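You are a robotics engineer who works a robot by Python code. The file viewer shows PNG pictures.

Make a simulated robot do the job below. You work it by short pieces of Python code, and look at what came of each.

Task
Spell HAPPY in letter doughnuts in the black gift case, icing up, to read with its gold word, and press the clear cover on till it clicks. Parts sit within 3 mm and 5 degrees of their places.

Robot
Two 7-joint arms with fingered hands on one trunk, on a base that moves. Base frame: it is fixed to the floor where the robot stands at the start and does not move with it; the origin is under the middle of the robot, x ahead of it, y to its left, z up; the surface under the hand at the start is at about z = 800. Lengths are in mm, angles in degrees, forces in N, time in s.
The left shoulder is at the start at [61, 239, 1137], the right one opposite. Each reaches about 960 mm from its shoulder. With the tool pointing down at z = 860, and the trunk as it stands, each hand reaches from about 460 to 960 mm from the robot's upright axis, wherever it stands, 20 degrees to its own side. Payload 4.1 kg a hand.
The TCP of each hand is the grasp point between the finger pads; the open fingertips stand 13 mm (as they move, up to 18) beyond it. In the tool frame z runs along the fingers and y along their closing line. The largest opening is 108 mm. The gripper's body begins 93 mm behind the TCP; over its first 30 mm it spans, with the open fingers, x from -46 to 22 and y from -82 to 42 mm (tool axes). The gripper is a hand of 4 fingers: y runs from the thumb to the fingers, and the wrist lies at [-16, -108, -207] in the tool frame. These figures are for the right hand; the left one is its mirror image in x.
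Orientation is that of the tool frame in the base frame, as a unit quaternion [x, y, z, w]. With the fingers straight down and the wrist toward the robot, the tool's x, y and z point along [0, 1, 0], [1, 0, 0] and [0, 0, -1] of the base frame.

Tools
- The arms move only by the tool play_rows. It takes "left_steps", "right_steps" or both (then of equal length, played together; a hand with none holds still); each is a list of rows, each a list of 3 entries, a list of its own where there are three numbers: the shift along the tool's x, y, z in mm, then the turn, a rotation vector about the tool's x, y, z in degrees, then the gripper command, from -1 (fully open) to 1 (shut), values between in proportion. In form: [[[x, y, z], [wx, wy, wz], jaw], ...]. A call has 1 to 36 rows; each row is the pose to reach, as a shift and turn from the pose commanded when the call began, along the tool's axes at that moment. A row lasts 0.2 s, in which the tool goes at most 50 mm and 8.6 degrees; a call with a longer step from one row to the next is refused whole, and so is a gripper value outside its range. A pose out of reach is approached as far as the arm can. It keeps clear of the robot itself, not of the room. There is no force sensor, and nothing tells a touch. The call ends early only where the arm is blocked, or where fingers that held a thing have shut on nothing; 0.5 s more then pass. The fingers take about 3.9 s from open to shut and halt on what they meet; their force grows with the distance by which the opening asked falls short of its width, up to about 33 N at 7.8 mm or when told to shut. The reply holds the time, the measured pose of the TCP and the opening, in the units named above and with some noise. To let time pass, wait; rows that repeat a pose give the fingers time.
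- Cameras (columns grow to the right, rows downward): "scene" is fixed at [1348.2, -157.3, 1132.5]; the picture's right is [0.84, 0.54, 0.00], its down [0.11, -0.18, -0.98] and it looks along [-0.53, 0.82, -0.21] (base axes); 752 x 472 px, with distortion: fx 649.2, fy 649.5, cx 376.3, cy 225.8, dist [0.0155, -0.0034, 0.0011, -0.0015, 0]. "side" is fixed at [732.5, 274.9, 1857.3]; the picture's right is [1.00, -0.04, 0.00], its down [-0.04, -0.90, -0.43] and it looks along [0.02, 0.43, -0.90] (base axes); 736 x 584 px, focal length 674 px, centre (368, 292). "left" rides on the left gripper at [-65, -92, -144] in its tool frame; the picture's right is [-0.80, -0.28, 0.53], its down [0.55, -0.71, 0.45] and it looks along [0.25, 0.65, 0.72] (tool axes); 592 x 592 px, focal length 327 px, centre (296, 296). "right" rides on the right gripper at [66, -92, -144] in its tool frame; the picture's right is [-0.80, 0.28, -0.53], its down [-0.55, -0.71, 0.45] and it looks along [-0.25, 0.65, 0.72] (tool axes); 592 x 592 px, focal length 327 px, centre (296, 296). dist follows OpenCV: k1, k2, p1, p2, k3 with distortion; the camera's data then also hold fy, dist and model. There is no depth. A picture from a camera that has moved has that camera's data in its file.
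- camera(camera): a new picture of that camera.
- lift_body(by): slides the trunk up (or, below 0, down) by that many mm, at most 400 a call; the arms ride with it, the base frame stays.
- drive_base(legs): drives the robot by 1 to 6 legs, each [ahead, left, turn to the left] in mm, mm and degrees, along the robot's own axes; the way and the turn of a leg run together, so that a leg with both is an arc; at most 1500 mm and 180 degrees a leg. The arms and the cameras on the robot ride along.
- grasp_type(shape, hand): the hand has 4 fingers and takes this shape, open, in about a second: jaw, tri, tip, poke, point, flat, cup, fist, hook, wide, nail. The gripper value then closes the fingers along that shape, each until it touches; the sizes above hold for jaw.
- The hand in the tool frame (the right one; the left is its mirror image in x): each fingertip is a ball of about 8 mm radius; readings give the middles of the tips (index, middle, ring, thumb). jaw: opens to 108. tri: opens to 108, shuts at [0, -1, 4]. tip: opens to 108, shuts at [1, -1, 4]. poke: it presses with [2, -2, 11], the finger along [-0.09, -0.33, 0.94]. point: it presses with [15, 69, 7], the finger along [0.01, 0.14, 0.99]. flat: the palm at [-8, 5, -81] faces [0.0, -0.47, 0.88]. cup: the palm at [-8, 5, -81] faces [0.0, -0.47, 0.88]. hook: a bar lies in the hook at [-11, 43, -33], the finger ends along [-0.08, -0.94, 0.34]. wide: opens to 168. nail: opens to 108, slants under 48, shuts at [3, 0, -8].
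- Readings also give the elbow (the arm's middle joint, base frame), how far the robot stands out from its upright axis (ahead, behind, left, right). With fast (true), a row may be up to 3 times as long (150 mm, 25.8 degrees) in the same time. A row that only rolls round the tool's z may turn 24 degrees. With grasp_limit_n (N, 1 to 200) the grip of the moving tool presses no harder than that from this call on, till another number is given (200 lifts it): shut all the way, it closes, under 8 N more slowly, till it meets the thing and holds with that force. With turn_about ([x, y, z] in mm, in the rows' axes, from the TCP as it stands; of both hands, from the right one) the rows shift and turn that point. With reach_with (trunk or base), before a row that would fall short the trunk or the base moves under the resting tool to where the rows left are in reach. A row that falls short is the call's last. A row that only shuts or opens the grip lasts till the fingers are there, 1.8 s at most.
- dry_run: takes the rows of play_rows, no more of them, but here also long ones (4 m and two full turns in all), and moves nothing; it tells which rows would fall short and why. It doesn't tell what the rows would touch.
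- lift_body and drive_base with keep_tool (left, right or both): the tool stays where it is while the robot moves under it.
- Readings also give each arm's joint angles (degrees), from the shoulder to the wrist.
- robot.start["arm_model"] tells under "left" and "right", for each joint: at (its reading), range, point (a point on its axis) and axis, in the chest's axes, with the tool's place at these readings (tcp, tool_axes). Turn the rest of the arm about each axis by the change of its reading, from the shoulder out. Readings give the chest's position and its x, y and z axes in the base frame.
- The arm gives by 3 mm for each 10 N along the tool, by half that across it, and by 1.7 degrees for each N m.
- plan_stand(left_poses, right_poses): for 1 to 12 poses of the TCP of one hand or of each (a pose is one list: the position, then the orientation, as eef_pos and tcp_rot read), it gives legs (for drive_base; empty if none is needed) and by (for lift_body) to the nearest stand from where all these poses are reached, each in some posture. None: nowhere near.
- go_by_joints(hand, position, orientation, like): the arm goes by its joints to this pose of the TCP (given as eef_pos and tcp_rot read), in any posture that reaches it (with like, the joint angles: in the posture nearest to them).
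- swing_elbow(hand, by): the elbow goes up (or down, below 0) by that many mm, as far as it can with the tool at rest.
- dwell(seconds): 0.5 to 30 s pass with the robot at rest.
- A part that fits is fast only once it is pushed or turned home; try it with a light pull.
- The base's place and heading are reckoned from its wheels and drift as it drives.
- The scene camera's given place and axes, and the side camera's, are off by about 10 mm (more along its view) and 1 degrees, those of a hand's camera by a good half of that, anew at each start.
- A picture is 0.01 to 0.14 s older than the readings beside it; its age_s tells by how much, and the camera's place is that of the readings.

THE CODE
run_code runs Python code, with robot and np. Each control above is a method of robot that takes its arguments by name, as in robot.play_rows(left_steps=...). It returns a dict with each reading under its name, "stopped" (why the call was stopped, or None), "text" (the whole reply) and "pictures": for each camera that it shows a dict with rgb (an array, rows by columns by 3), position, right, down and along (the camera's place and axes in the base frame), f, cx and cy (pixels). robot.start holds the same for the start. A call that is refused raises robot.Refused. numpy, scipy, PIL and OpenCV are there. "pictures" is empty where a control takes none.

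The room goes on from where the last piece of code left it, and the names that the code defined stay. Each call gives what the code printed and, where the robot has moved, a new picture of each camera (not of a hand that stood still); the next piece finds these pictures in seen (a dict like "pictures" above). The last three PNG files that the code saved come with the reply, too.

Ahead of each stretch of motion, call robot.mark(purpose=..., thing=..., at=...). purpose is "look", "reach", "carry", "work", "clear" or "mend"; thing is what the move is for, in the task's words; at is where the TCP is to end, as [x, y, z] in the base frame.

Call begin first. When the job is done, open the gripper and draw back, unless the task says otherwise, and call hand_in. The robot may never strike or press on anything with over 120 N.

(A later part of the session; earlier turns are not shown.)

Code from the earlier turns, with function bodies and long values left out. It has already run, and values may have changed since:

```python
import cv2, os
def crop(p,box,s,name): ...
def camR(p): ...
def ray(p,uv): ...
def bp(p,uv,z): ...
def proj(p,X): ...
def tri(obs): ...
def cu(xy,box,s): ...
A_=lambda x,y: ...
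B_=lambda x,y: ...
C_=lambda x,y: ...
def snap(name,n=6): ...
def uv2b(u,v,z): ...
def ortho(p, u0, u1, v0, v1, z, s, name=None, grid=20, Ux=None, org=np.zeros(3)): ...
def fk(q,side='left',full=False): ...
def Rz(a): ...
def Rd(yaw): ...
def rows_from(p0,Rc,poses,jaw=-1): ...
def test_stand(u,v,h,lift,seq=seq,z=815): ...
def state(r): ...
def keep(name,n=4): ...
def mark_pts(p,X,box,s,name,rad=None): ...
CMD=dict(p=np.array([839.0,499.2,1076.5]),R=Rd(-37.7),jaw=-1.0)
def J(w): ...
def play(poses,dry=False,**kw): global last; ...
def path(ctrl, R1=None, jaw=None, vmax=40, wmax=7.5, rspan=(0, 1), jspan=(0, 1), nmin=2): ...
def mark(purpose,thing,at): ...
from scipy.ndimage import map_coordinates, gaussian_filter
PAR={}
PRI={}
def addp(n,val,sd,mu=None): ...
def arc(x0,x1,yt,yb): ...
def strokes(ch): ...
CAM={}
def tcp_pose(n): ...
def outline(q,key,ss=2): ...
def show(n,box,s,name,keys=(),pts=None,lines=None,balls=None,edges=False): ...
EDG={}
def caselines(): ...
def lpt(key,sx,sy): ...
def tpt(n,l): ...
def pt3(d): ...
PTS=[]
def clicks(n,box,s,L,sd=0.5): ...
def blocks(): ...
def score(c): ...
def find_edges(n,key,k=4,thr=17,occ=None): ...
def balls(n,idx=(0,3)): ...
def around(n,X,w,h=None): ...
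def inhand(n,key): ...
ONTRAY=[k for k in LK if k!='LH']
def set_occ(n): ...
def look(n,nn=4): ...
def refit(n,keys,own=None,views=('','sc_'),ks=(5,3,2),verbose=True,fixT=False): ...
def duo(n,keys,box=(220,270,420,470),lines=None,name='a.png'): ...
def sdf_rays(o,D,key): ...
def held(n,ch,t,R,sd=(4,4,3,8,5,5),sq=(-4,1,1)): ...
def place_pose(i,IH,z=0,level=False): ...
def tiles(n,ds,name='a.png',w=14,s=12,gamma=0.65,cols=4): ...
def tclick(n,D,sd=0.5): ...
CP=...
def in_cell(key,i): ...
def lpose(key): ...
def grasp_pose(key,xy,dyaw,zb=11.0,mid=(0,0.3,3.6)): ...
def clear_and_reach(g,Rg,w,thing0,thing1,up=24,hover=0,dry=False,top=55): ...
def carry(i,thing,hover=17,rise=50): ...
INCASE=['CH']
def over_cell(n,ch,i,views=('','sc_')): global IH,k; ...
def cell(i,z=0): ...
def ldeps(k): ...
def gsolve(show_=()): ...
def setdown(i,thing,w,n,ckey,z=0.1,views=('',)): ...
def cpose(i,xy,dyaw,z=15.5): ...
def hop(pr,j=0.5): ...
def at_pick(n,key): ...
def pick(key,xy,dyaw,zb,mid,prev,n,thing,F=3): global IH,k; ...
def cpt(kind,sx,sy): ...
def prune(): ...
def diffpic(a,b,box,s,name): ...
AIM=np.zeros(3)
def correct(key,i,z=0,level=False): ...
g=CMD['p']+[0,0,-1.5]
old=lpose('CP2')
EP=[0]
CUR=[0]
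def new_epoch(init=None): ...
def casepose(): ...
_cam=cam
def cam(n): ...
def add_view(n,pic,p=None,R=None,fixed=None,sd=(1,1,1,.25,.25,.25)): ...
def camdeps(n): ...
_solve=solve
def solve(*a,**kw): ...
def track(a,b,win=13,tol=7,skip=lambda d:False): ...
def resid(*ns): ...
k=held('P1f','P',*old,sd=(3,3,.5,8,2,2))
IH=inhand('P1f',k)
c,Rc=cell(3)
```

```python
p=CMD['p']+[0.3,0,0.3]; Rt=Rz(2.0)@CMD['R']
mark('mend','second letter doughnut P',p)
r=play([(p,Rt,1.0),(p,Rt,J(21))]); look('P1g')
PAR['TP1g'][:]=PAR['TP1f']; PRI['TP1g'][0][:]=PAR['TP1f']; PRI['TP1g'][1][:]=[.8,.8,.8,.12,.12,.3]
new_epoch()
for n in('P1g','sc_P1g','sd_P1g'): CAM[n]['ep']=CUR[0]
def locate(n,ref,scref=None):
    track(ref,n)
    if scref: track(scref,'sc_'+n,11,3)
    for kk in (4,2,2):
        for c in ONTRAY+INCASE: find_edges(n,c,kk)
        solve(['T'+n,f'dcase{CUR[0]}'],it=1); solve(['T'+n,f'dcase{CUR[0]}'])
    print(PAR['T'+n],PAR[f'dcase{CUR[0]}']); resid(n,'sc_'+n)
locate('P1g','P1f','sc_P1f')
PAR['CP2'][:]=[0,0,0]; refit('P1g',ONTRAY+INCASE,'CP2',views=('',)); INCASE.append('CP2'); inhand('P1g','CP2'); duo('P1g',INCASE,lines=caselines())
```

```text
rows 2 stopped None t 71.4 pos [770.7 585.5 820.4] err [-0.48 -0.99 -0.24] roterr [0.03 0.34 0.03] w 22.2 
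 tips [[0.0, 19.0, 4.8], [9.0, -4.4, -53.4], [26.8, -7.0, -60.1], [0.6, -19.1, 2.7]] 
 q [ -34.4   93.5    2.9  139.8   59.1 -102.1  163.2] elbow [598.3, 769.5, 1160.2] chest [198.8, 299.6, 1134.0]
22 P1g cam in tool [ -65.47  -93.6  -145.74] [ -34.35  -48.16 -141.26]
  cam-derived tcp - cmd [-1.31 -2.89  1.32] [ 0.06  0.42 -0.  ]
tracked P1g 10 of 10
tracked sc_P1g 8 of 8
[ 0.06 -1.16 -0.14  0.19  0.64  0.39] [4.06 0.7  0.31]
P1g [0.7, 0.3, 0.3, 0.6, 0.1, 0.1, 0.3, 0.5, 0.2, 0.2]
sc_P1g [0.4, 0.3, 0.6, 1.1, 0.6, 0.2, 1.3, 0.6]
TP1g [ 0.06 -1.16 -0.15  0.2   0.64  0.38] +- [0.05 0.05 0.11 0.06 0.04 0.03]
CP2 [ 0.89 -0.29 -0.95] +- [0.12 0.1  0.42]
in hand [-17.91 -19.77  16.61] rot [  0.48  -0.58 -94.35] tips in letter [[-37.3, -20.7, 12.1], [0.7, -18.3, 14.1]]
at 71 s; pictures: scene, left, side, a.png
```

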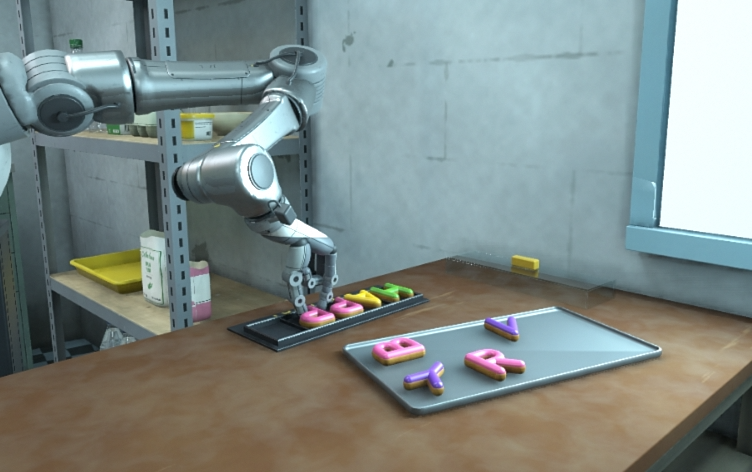

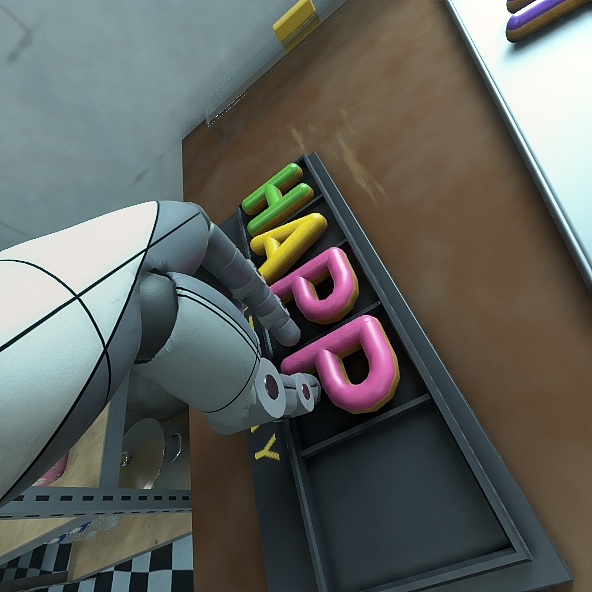

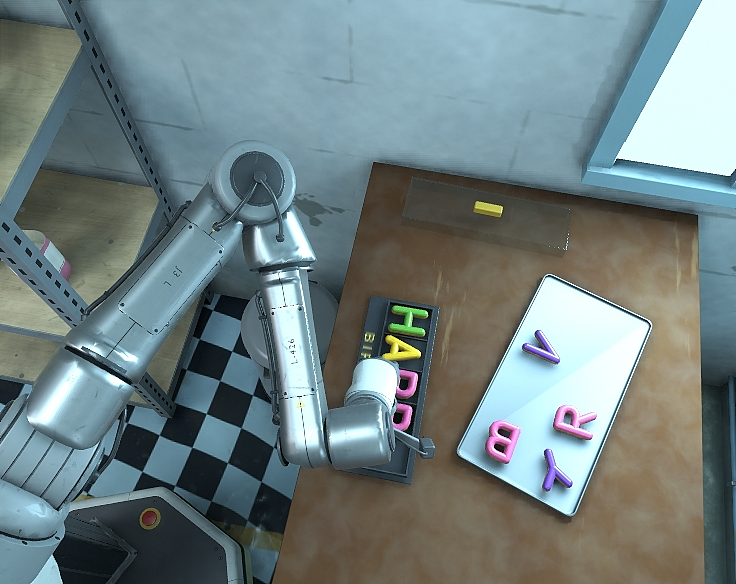

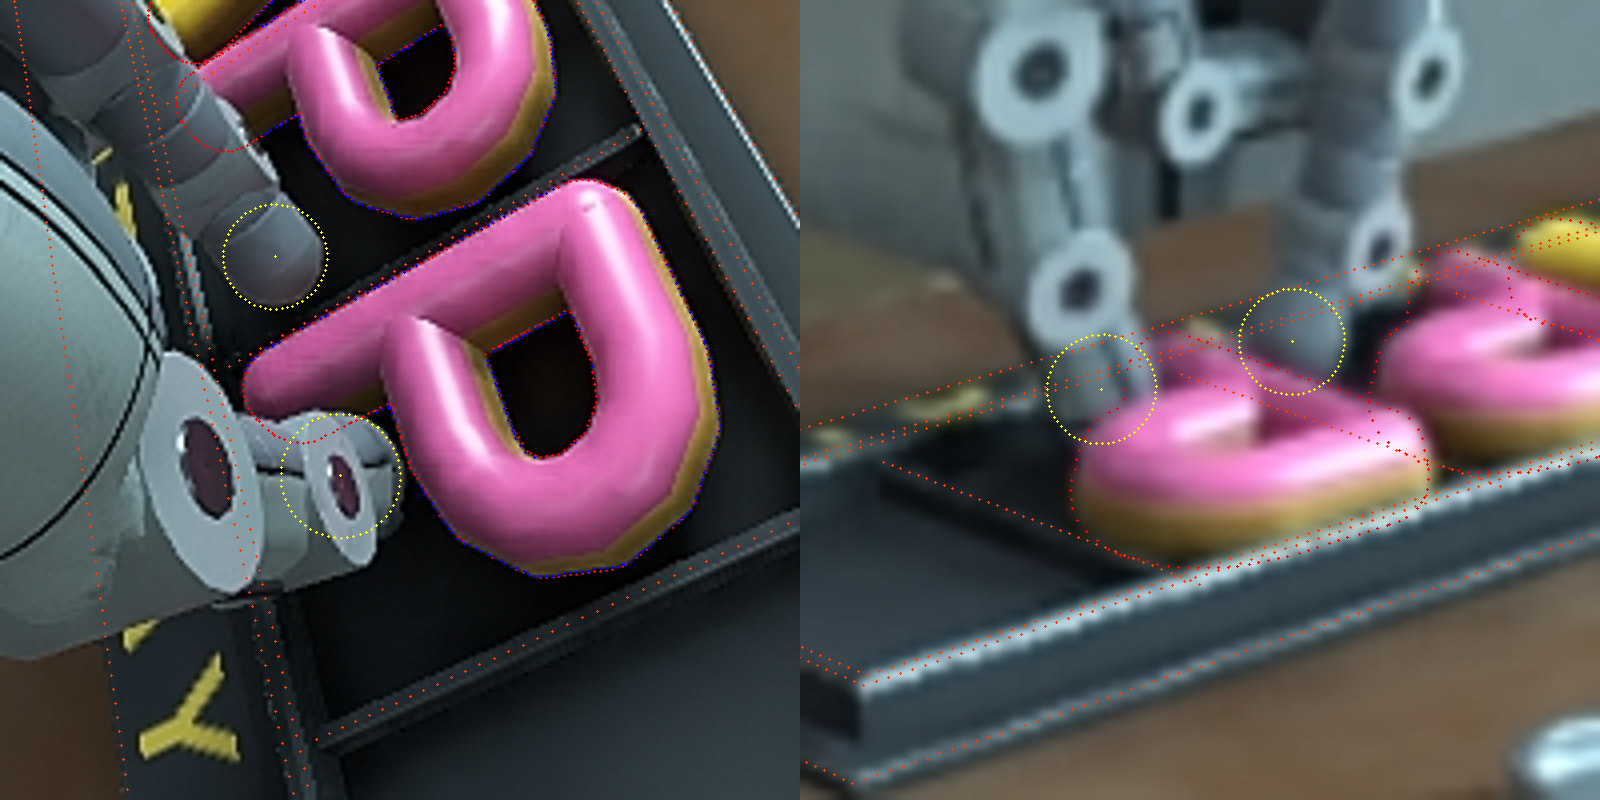

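```python
for lift in (0,50,90):
    L=np.array([0,0,lift]); gY,RY=grasp_pose('LY',(0,-5),90); pY,RpY=cpose(4,(0,-5),90); kc=uv2b(732,1128,850); pc,Rpc=cpose(2,(0,0),0,45)
    seq_=[(CMD['p']+[0,0,max(lift,25)],CMD['R']),(gY+[0,0,55],RY),(gY,RY),(gY+[0,0,50],RY),(pY+[20,0,50],RpY),(pY+[0,0,20],RpY),(pY+[-3,-3,0],Rz(3)@RpY),(pY+[0,0,30],RpY),(kc+[0,0,60],Rd(76)),(kc,Rd(76)),(kc+[0,-50,70],Rd(76)),(pc+[0,0,60],Rpc),(pc-[0,0,10],Rpc)]
    print(lift,end=' '); play([(p-L,R,.5) for p,R in seq_],dry=True)
```

```text
0 13 rows: left hand would fall short: row 8 (row 8: joint 4, 6 at its end (1 is at the shoulder); short by 11.0 mm and 1.0 degrees; another posture of the arm reaches the last pose; with reach_with the robot looks for a place from which the rows are in reach)
50 13 rows: every row is in reach
90 13 rows: every row is in reach
at 71 s; pictures: scene, side
```

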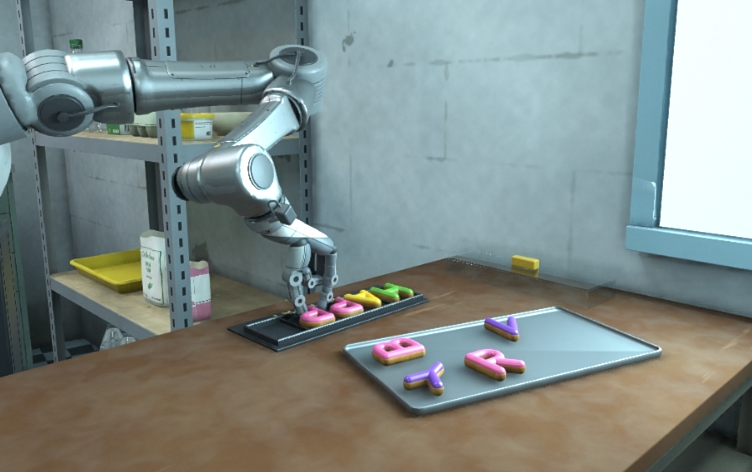

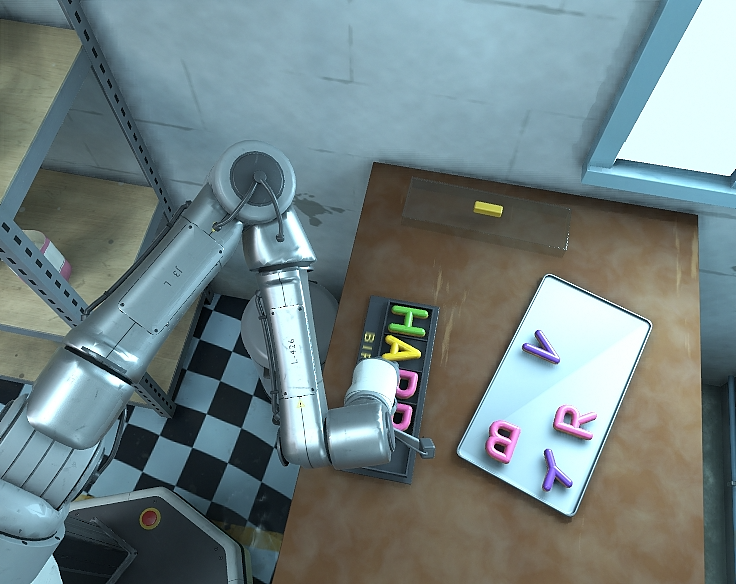

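```python
mark('clear','second letter doughnut P',CMD['p']+[0,0,70])
last=robot.lift_body(by=70); CMD['p']=CMD['p']+[0,0,70]; print(last['stopped'],state(last)['p']-CMD['p'],last['chest position'])
gY,RY=grasp_pose('LY',(0,-5),90,zb=11.5,mid=(-0.6,0,3.6))
ps=path([gY+[0,0,75],gY+[0,0,65],gY+[0,0,22]],RY,J(27),rspan=(0.05,0.88),jspan=(0,.5),vmax=36)
if 'every row' in play(ps,dry=True)['text']:
    mark('reach','letter doughnut Y',gY); play(ps); at_pick('Ya','LY')
```

```text
None [-0.78 -0.39  0.16] [198.7, 299.6, 1206.5]
14 rows: every row is in reach
rows 14 stopped None t 76.2 pos [1030.3  472.3  840.7] err [ 0.59 -3.33  0.32] roterr [ 0.08  0.09 -0.04] w 26.3 
 tips [[0.2, 20.9, 3.8], [9.1, -4.2, -50.9], [26.8, -7.0, -60.1], [0.8, -21.6, 3.3]] 
 q [  9.8  80.1 -31.7 100.2  36.6 -58.7  81.3] elbow [672.9, 699.3, 1131.6] chest [198.6, 299.3, 1204.7]
23 Ya cam in tool [ -65.    -91.38 -145.18] [ -34.35  -47.95 -141.32]
  cam-derived tcp - cmd [ 0.23 -2.29  1.09] [ 0.17  0.24 -0.04]
TYa [ 0.93 -1.85  0.06 -0.01 -0.02  0.12] +- [0.14 0.14 0.26 0.08 0.12 0.06]
in hand [-3.64 -0.72 37.16] rot [ -0.02  -0.01 -90.12] tips in letter [[-21.6, -3.9, 33.4], [20.9, -4.4, 33.9]]
at 76 s; pictures: scene, right, left, side, a.png
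```

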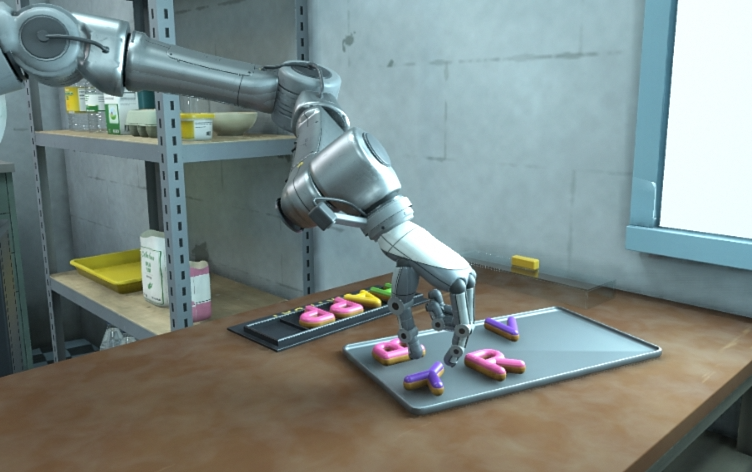

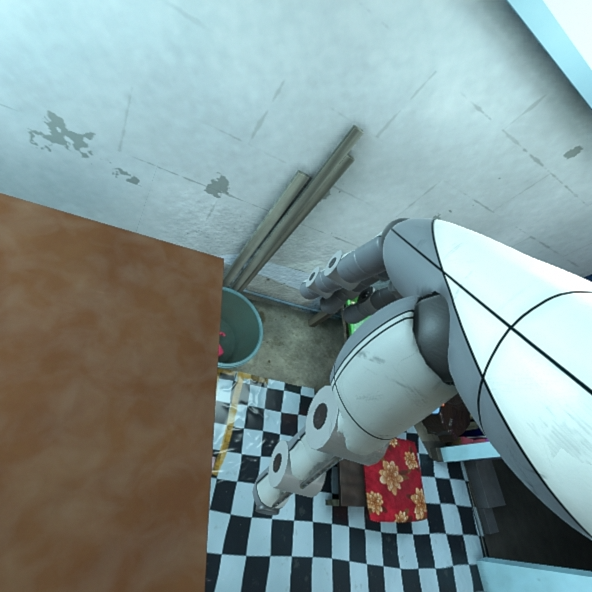

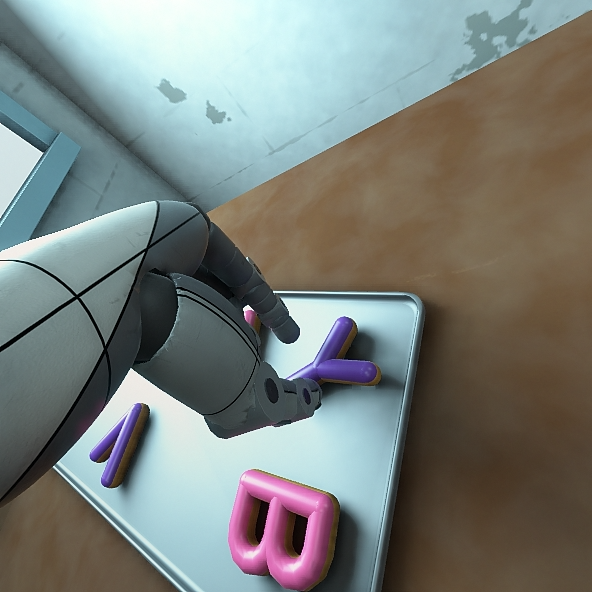

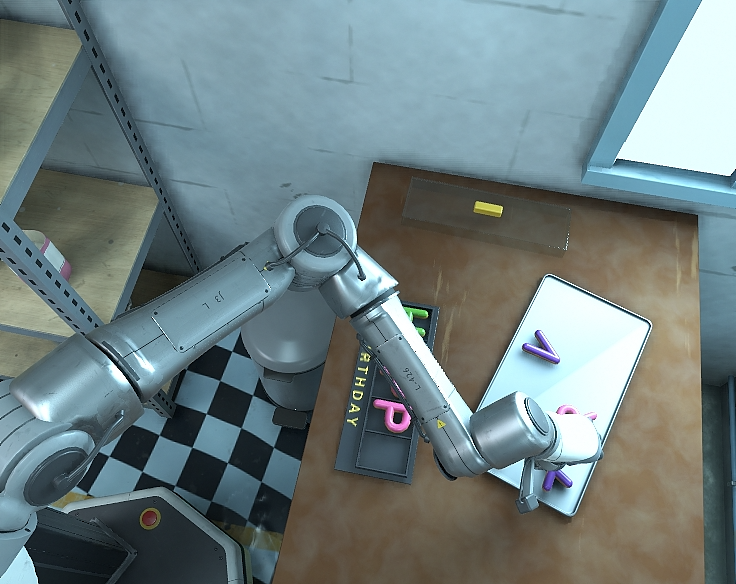

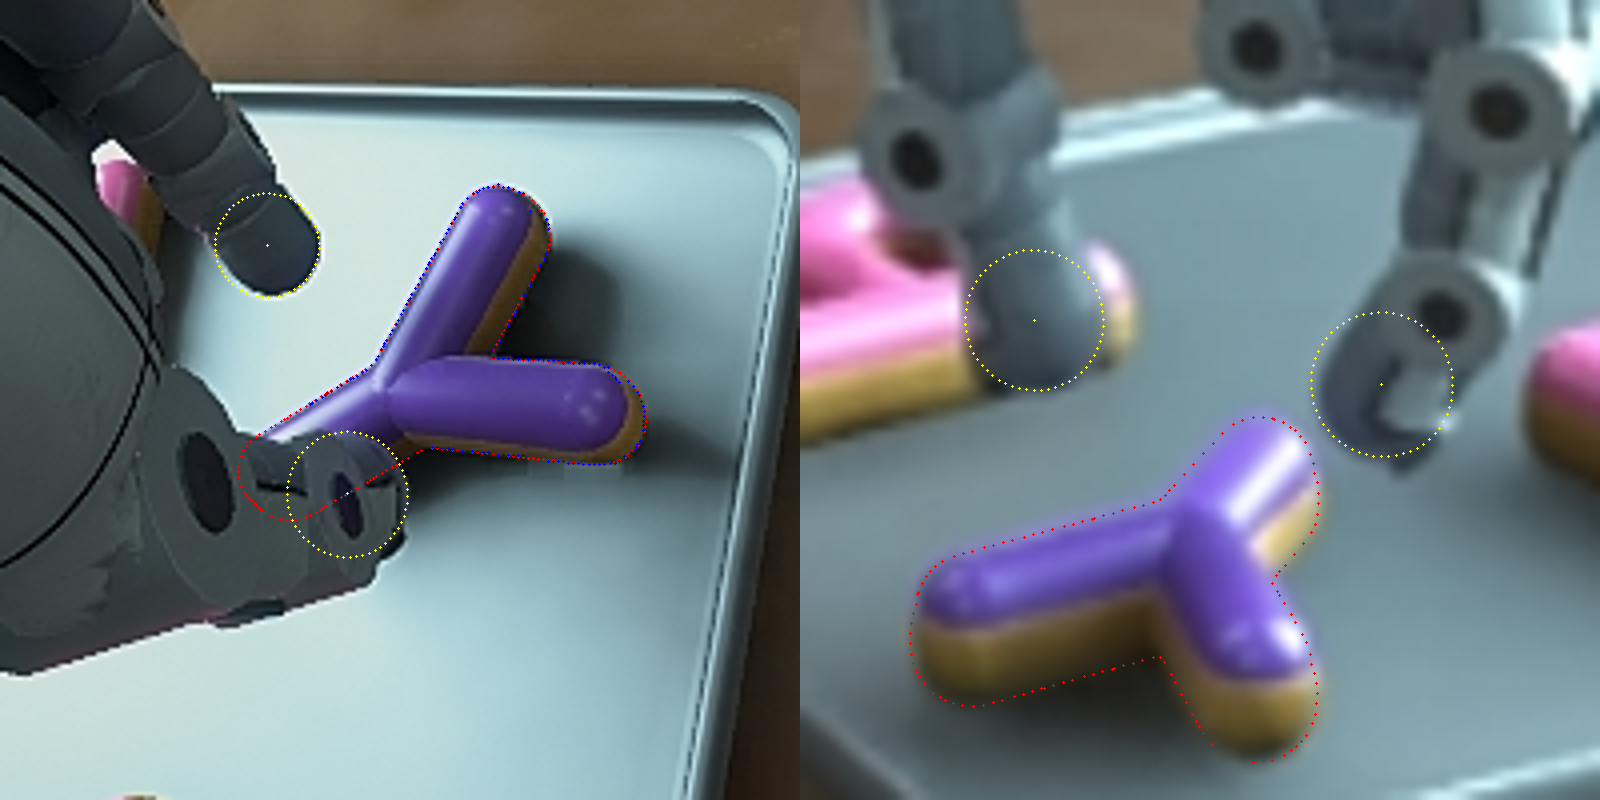

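```python
PAR['Ttmp']=PAR['TYa']*np.array([.5,.5,0,0,0,0])
pick('LY',(0,-5.5),90,11.5,(-0.6,0,3.6),'tmp','Yb','letter doughnut Y',F=3); PAR.pop('Ttmp');
```

```text
rows 6 stopped None t 78.8 pos [1027.9  476.4  817.4] err [-1.28 -0.65 -0.98] roterr [ 0.15  0.17 -0.04] w 7.6 
 tips [[-1.1, 11.5, 4.5], [9.2, -2.7, -54.7], [26.5, -7.7, -63.8], [0.3, -16.1, 2.5]] 
 q [  9.   78.  -32.3  98.4  34.3 -57.3  81.6] elbow [671.9, 702.3, 1116.0] chest [198.7, 299.2, 1204.7]
24 Yb cam in tool [ -65.86  -91.81 -146.26] [ -34.26  -48.11 -141.38]
  cam-derived tcp - cmd [-1.73 -0.75  0.88] [ 0.13  0.22 -0.  ]
TYb [-0.25 -0.45 -0.52 -0.14  0.13  0.2 ] +- [0.12 0.26 0.4  0.1  0.16 0.06]
FYYb [1027.89  469.58  803.29  -83.2     0.58   -0.26   -3.69    0.09    0.14] +- [0.26 0.35 0.26 0.4  0.69 0.72 0.71 1.26 1.77]
in hand [-6.8  -1.87 14.59] rot [  0.28  -0.45 -90.41] tips in letter [[-13.3, -5.7, 10.2], [14.3, -6.9, 12.1]]
at 79 s; pictures: scene, left, side, a.png
```

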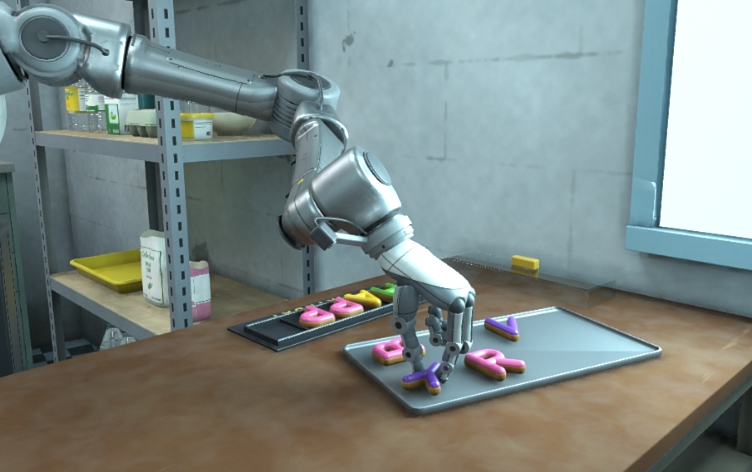

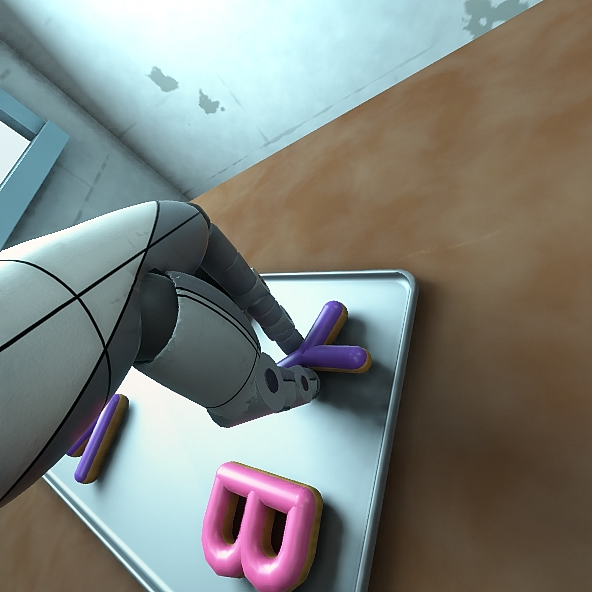

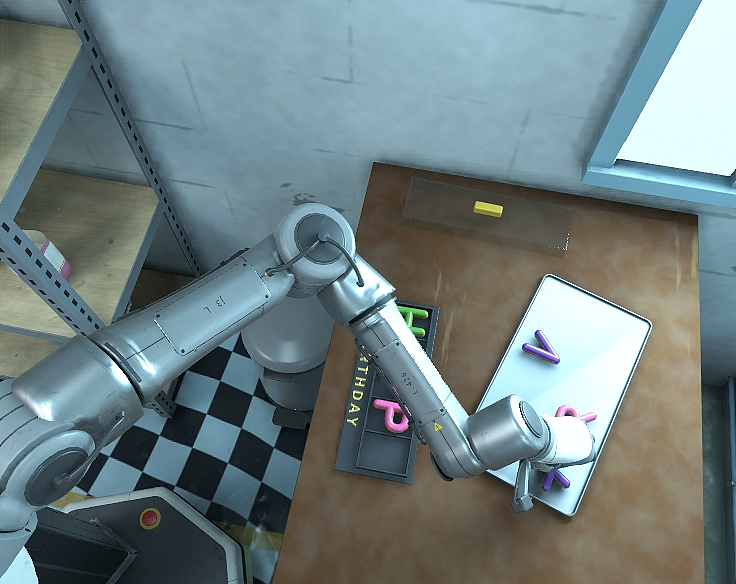

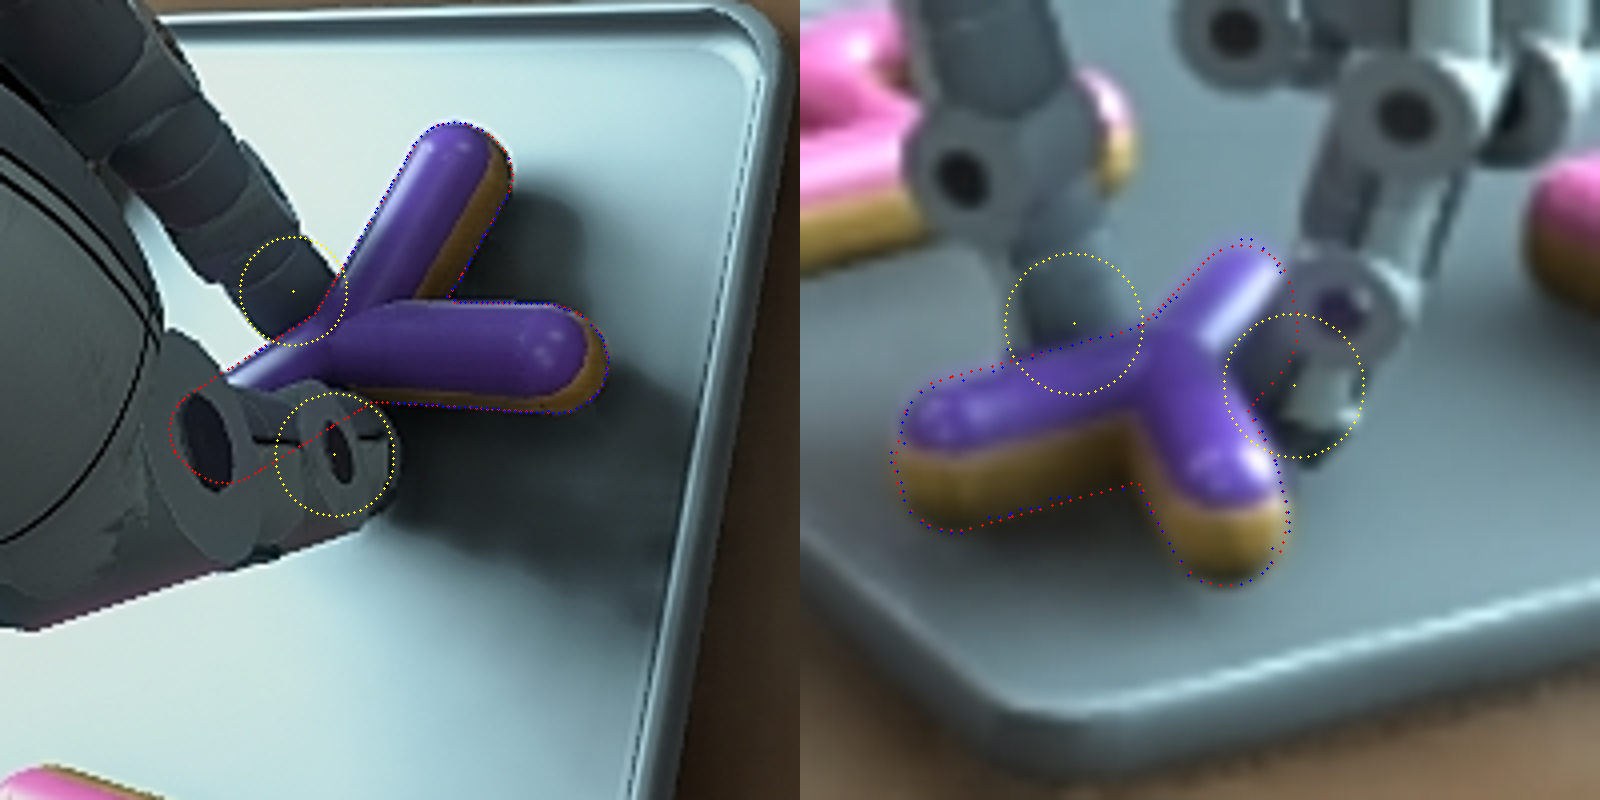

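```python
p,Rt=place_pose(4,IH); p0=CMD['p']
ps=path([p0+[0,0,60],p0+[0,0,60],p+[0,0,52],p+[0,0,45],p+[0,0,12]],Rt,rspan=(0.1,0.88),vmax=30,wmax=7.3)
print([ (x[0]-p).round(0).tolist() for x in ps])
if 'every row' in play(ps+[(p,Rt,1.0),(p+[0,0,26],Rt,1.0)],dry=True)['text']:
    mark('carry','letter doughnut Y',p); play(ps); over_cell('Yc','Y',4)
```

```text
[[263.0, -35.0, 10.0], [258.0, -35.0, 29.0], [238.0, -32.0, 44.0], [214.0, -29.0, 49.0], [189.0, -25.0, 52.0], [164.0, -22.0, 52.0], [139.0, -19.0, 52.0], [114.0, -15.0, 51.0], [89.0, -12.0, 49.0], [64.0, -9.0, 47.0], [39.0, -5.0, 43.0], [14.0, -2.0, 36.0], [1.0, -0.0, 22.0], [0.0, 0.0, 12.0]]
16 rows: every row is in reach
rows 14 stopped None t 82.1 pos [767.8 509.1 833.2] err [ 1.24 -3.17  2.96] roterr [-0.23  0.03 -0.25] w 9.4 
 tips [[-0.9, 9.4, 5.3], [8.2, -3.2, -57.0], [26.9, -6.8, -65.1], [0.5, -15.3, 2.9]] 
 q [  -0.7   82.2  -32.5  138.7   52.  -111.4  169.1] elbow [644.7, 729.5, 1134.5] chest [199.3, 299.8, 1204.1]
25 Yc cam in tool [ -65.11  -92.13 -143.5 ] [ -34.42  -48.2  -141.43]
  cam-derived tcp - cmd [ 0.09 -3.6   2.29] [-0.17  0.05 -0.1 ]
TYc [ 1.62 -1.96  2.03 -0.13  0.26  0.26] +- [0.11 0.16 0.21 0.06 0.05 0.04]
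FYYc [774.57 506.8  818.06 -13.21  -0.31  -1.64 -12.29   0.11   3.41] +- [0.4  0.35 0.37 0.44 0.94 0.79 0.99 1.33 1.77]
in hand [-7.06 -1.98 14.19] rot [ -1.22  -1.06 -90.51] tips in letter [[-11.1, -6.3, 9.2], [13.7, -7.5, 10.9]]
FYYc vs cell [ 1.65  2.24 14.41] [-0.31 -1.64  0.16]
at 82 s; pictures: scene, left, side, a.png, b.png
```

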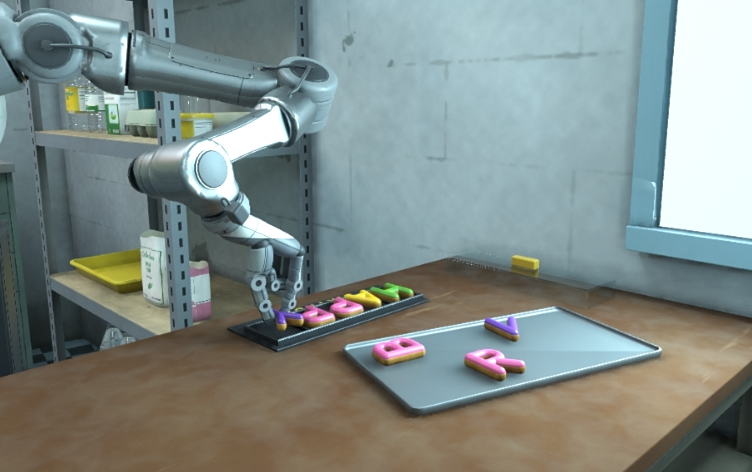

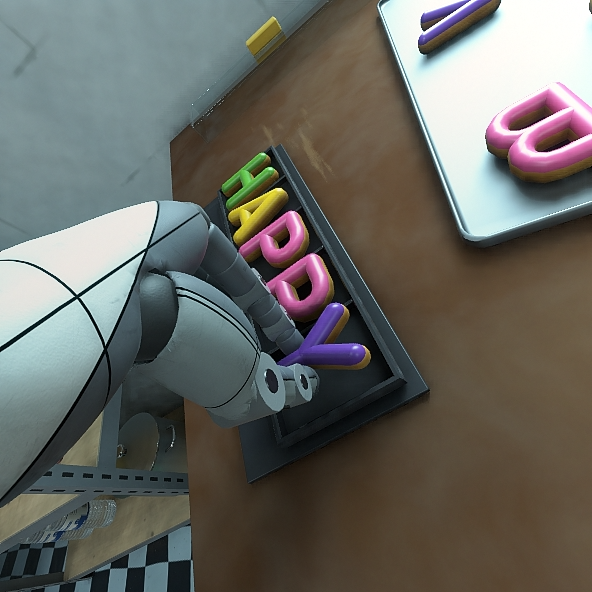

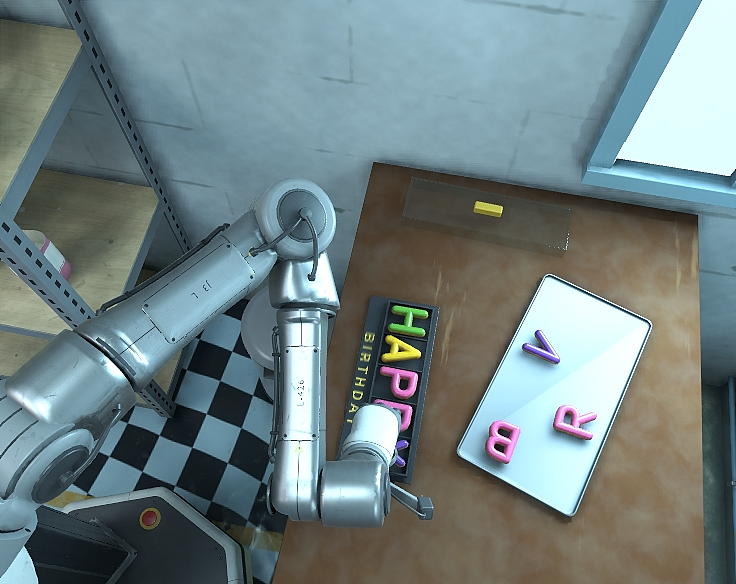

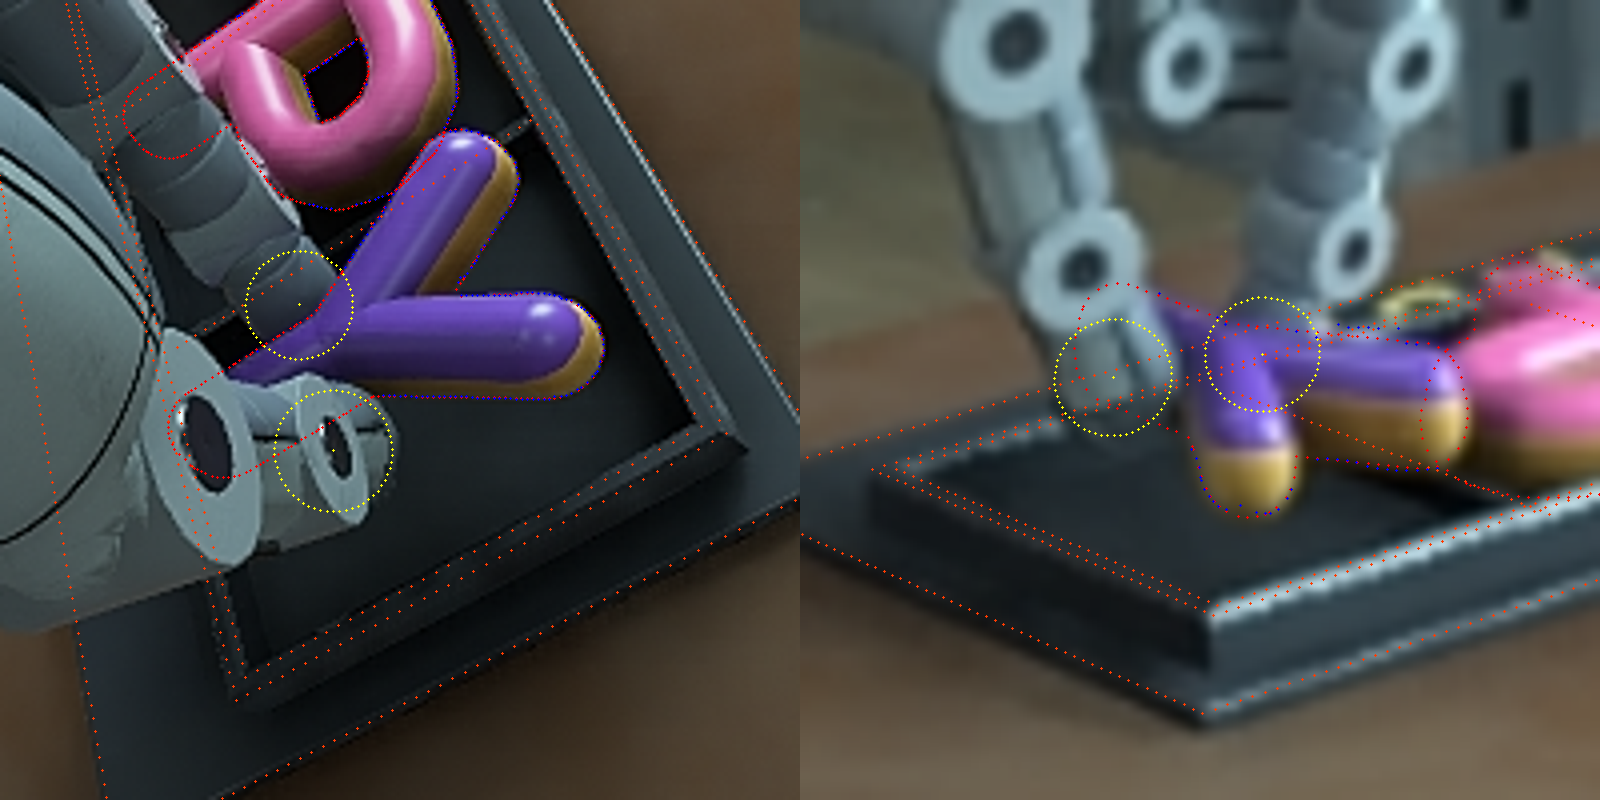

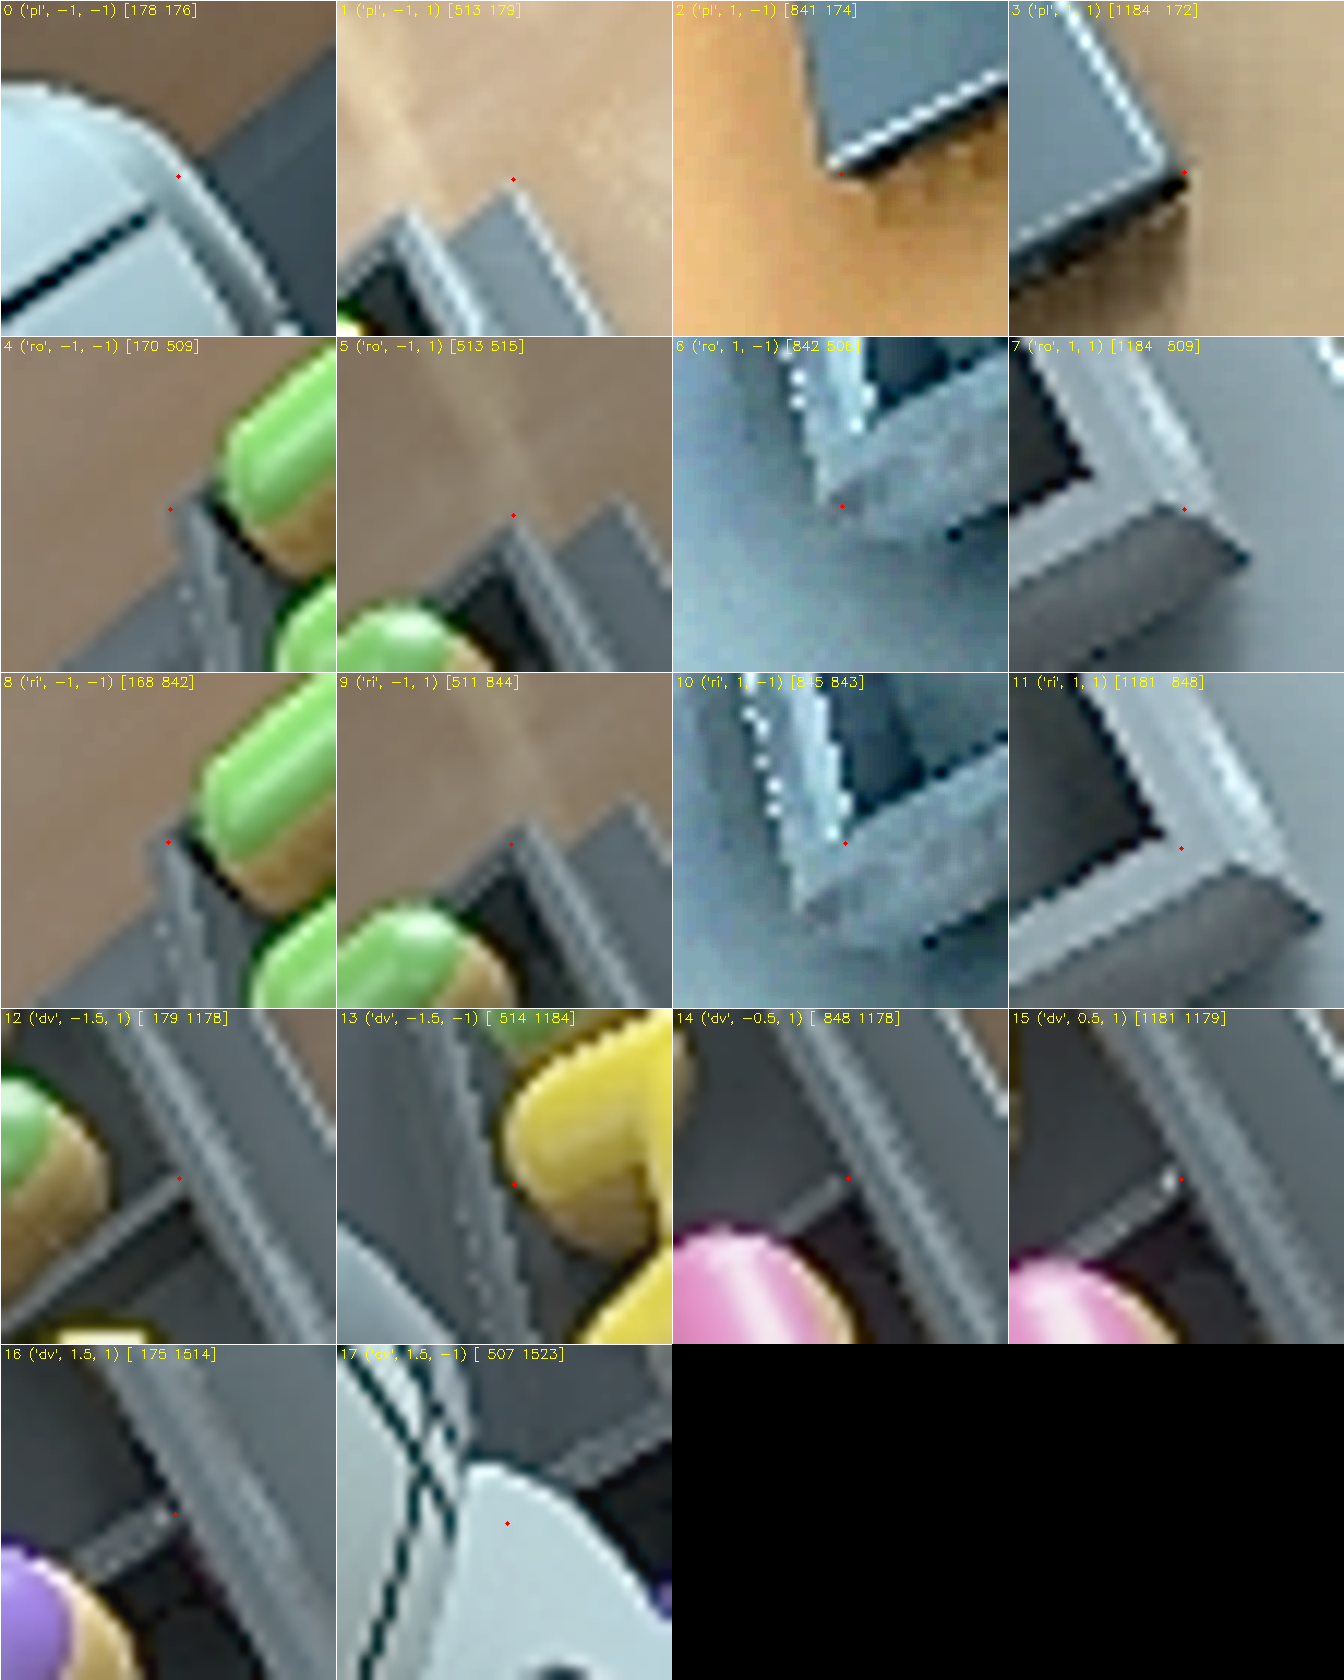

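```python
tclick('Yc',{1:(514,186),2:(828,173),3:(1177,166),5:(514,524),6:(823,508),7:(1170,503),10:(846,844),11:(1166,836),12:(178,1186),14:(848,1181),15:(1178,1181),16:(175,1514)},0.4)
prune(); gsolve(['TYc','dcase2']); refit('Yc',ONTRAY+INCASE,k,ks=(2,2)); IH=inhand('Yc',k); in_cell(k,4)
AIM[:]=0; p,Rt=correct(k,4,0.6); p=p+0.45*PAR['TYc'][:3]
mark('carry','letter doughnut Y',p); play(path([p+[0,0,8],p],Rt,vmax=6,rspan=(0,.6)))
look('Yd'); track('Yc','Yd'); solve(['TYd'],it=1); solve(['TYd']); resid('Yd')
pp,RR=tcp_pose('Yd'); k=held('Yd','Y',pp+RR@IH[0],RR@IH[1],sd=(2,2,.7,5,2,2),sq=(-11,0,1)); refit('Yd',ONTRAY+INCASE,k); IH=inhand('Yd',k); in_cell(k,4); duo('Yd',[k]+INCASE,lines=caselines())
```

```text
he [-0.68 -4.89 -3.99  0.16  0.04  0.18] +- [0.27 0.26 0.41 0.05 0.04 0.07]
ztray [803.3] +- [0.4]
zc [0.94] +- [0.14]
case [798.86 622.55 802.7  -13.72] +- [0.23 0.24 0.41 0.07]
cd [ 56.18 144.37  40.13   2.34   8.89   6.12 152.81  48.73  72.55   1.13   2.36] +- [0.07 0.17 0.08 0.08 0.15 0.15 0.17 0.09 0.14 0.08 0.06]
ab [16.89 24.89] +- [0.03 0.04]
lay [ 6.88  7.89  6.22 10.83] +- [0.02 0.2  0.05 0.08]
CH [ 0.48 -0.23  0.43] +- [0.09 0.07 0.09]
CA [ 0.37 -1.11 -0.72] +- [0.08 0.07 0.11]
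CP1 [ 0.72 -0.04 -0.89] +- [0.08 0.07 0.19]
CP2 [ 0.95 -0.22 -0.99] +- [0.12 0.09 0.37]
TYc [ 1.06 -1.46  1.95 -0.06  0.24  0.14] +- [0.37 0.37 0.28 0.08 0.07 0.08]
dcase2 [3.71 0.61 0.17] +- [0.25 0.2  0.08]
TYc [ 1.07 -1.45  1.95 -0.07  0.24  0.15] +- [0.08 0.1  0.17 0.05 0.05 0.03]
FYYc [774.22 506.9  818.34 -13.35  -0.29  -1.73 -12.47   0.07   2.91] +- [0.38 0.34 0.37 0.44 0.92 0.79 0.99 1.33 1.72]
TYc [ 1.07 -1.45  1.93 -0.06  0.24  0.15] +- [0.08 0.1  0.17 0.05 0.05 0.03]
FYYc [774.22 506.96 818.28 -13.37  -0.21  -1.4  -12.71   0.14   3.61] +- [0.39 0.34 0.37 0.44 0.96 0.81 0.98 1.32 1.83]
in hand [-7.34 -2.28 13.87] rot [ -1.01  -1.01 -90.55] tips in letter [[-11.4, -6.5, 8.8], [13.3, -7.7, 10.7]]
FYYc vs cell [ 2.06  2.53 14.64] [-0.21 -1.4   0.18]
rows 5 stopped None t 83.4 pos [765.4 514.4 818.4] err [0.32 0.16 1.33] roterr [-0.11  0.01 -0.07] w 7.5 
 tips [[-1.7, 10.4, 4.0], [8.2, -3.2, -57.0], [26.9, -6.8, -65.1], [-0.2, -14.3, 3.1]] 
 q [  -1.7   81.1  -34.   137.5   49.5 -110.3  168.8] elbow [640.1, 729.4, 1126.8] chest [199.2, 299.7, 1204.1]
26 Yd cam in tool [ -64.44  -92.61 -143.7 ] [ -34.33  -48.1  -141.38]
  cam-derived tcp - cmd [-1.49 -0.74  0.71] [-0.15  0.06 -0.01]
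tracked Yd 11 of 12
Yd [0.2, 0.2, 0.2, 0.1, 1.0, 0.2, 0.5, 0.1, 0.1, 0.2, 0.7]
TYd [ 0.1   0.62  0.32 -0.02  0.29  0.35] +- [0.07 0.1  0.15 0.05 0.04 0.03]
FYYd [772.37 510.36 804.18 -13.16   2.46  -1.24 -12.49  -0.03  -1.09] +- [0.38 0.33 0.28 0.46 0.72 0.79 0.86 1.37 1.83]
in hand [-8.07 -2.78 13.17] rot [  1.23  -3.06 -90.35] tips in letter [[-12.9, -6.0, 9.7], [11.8, -7.3, 10.2]]
FYYd vs cell [-0.81 -0.07  0.54] [ 2.46 -1.23  0.39]
at 83 s; pictures: scene, left, side, a.png
```

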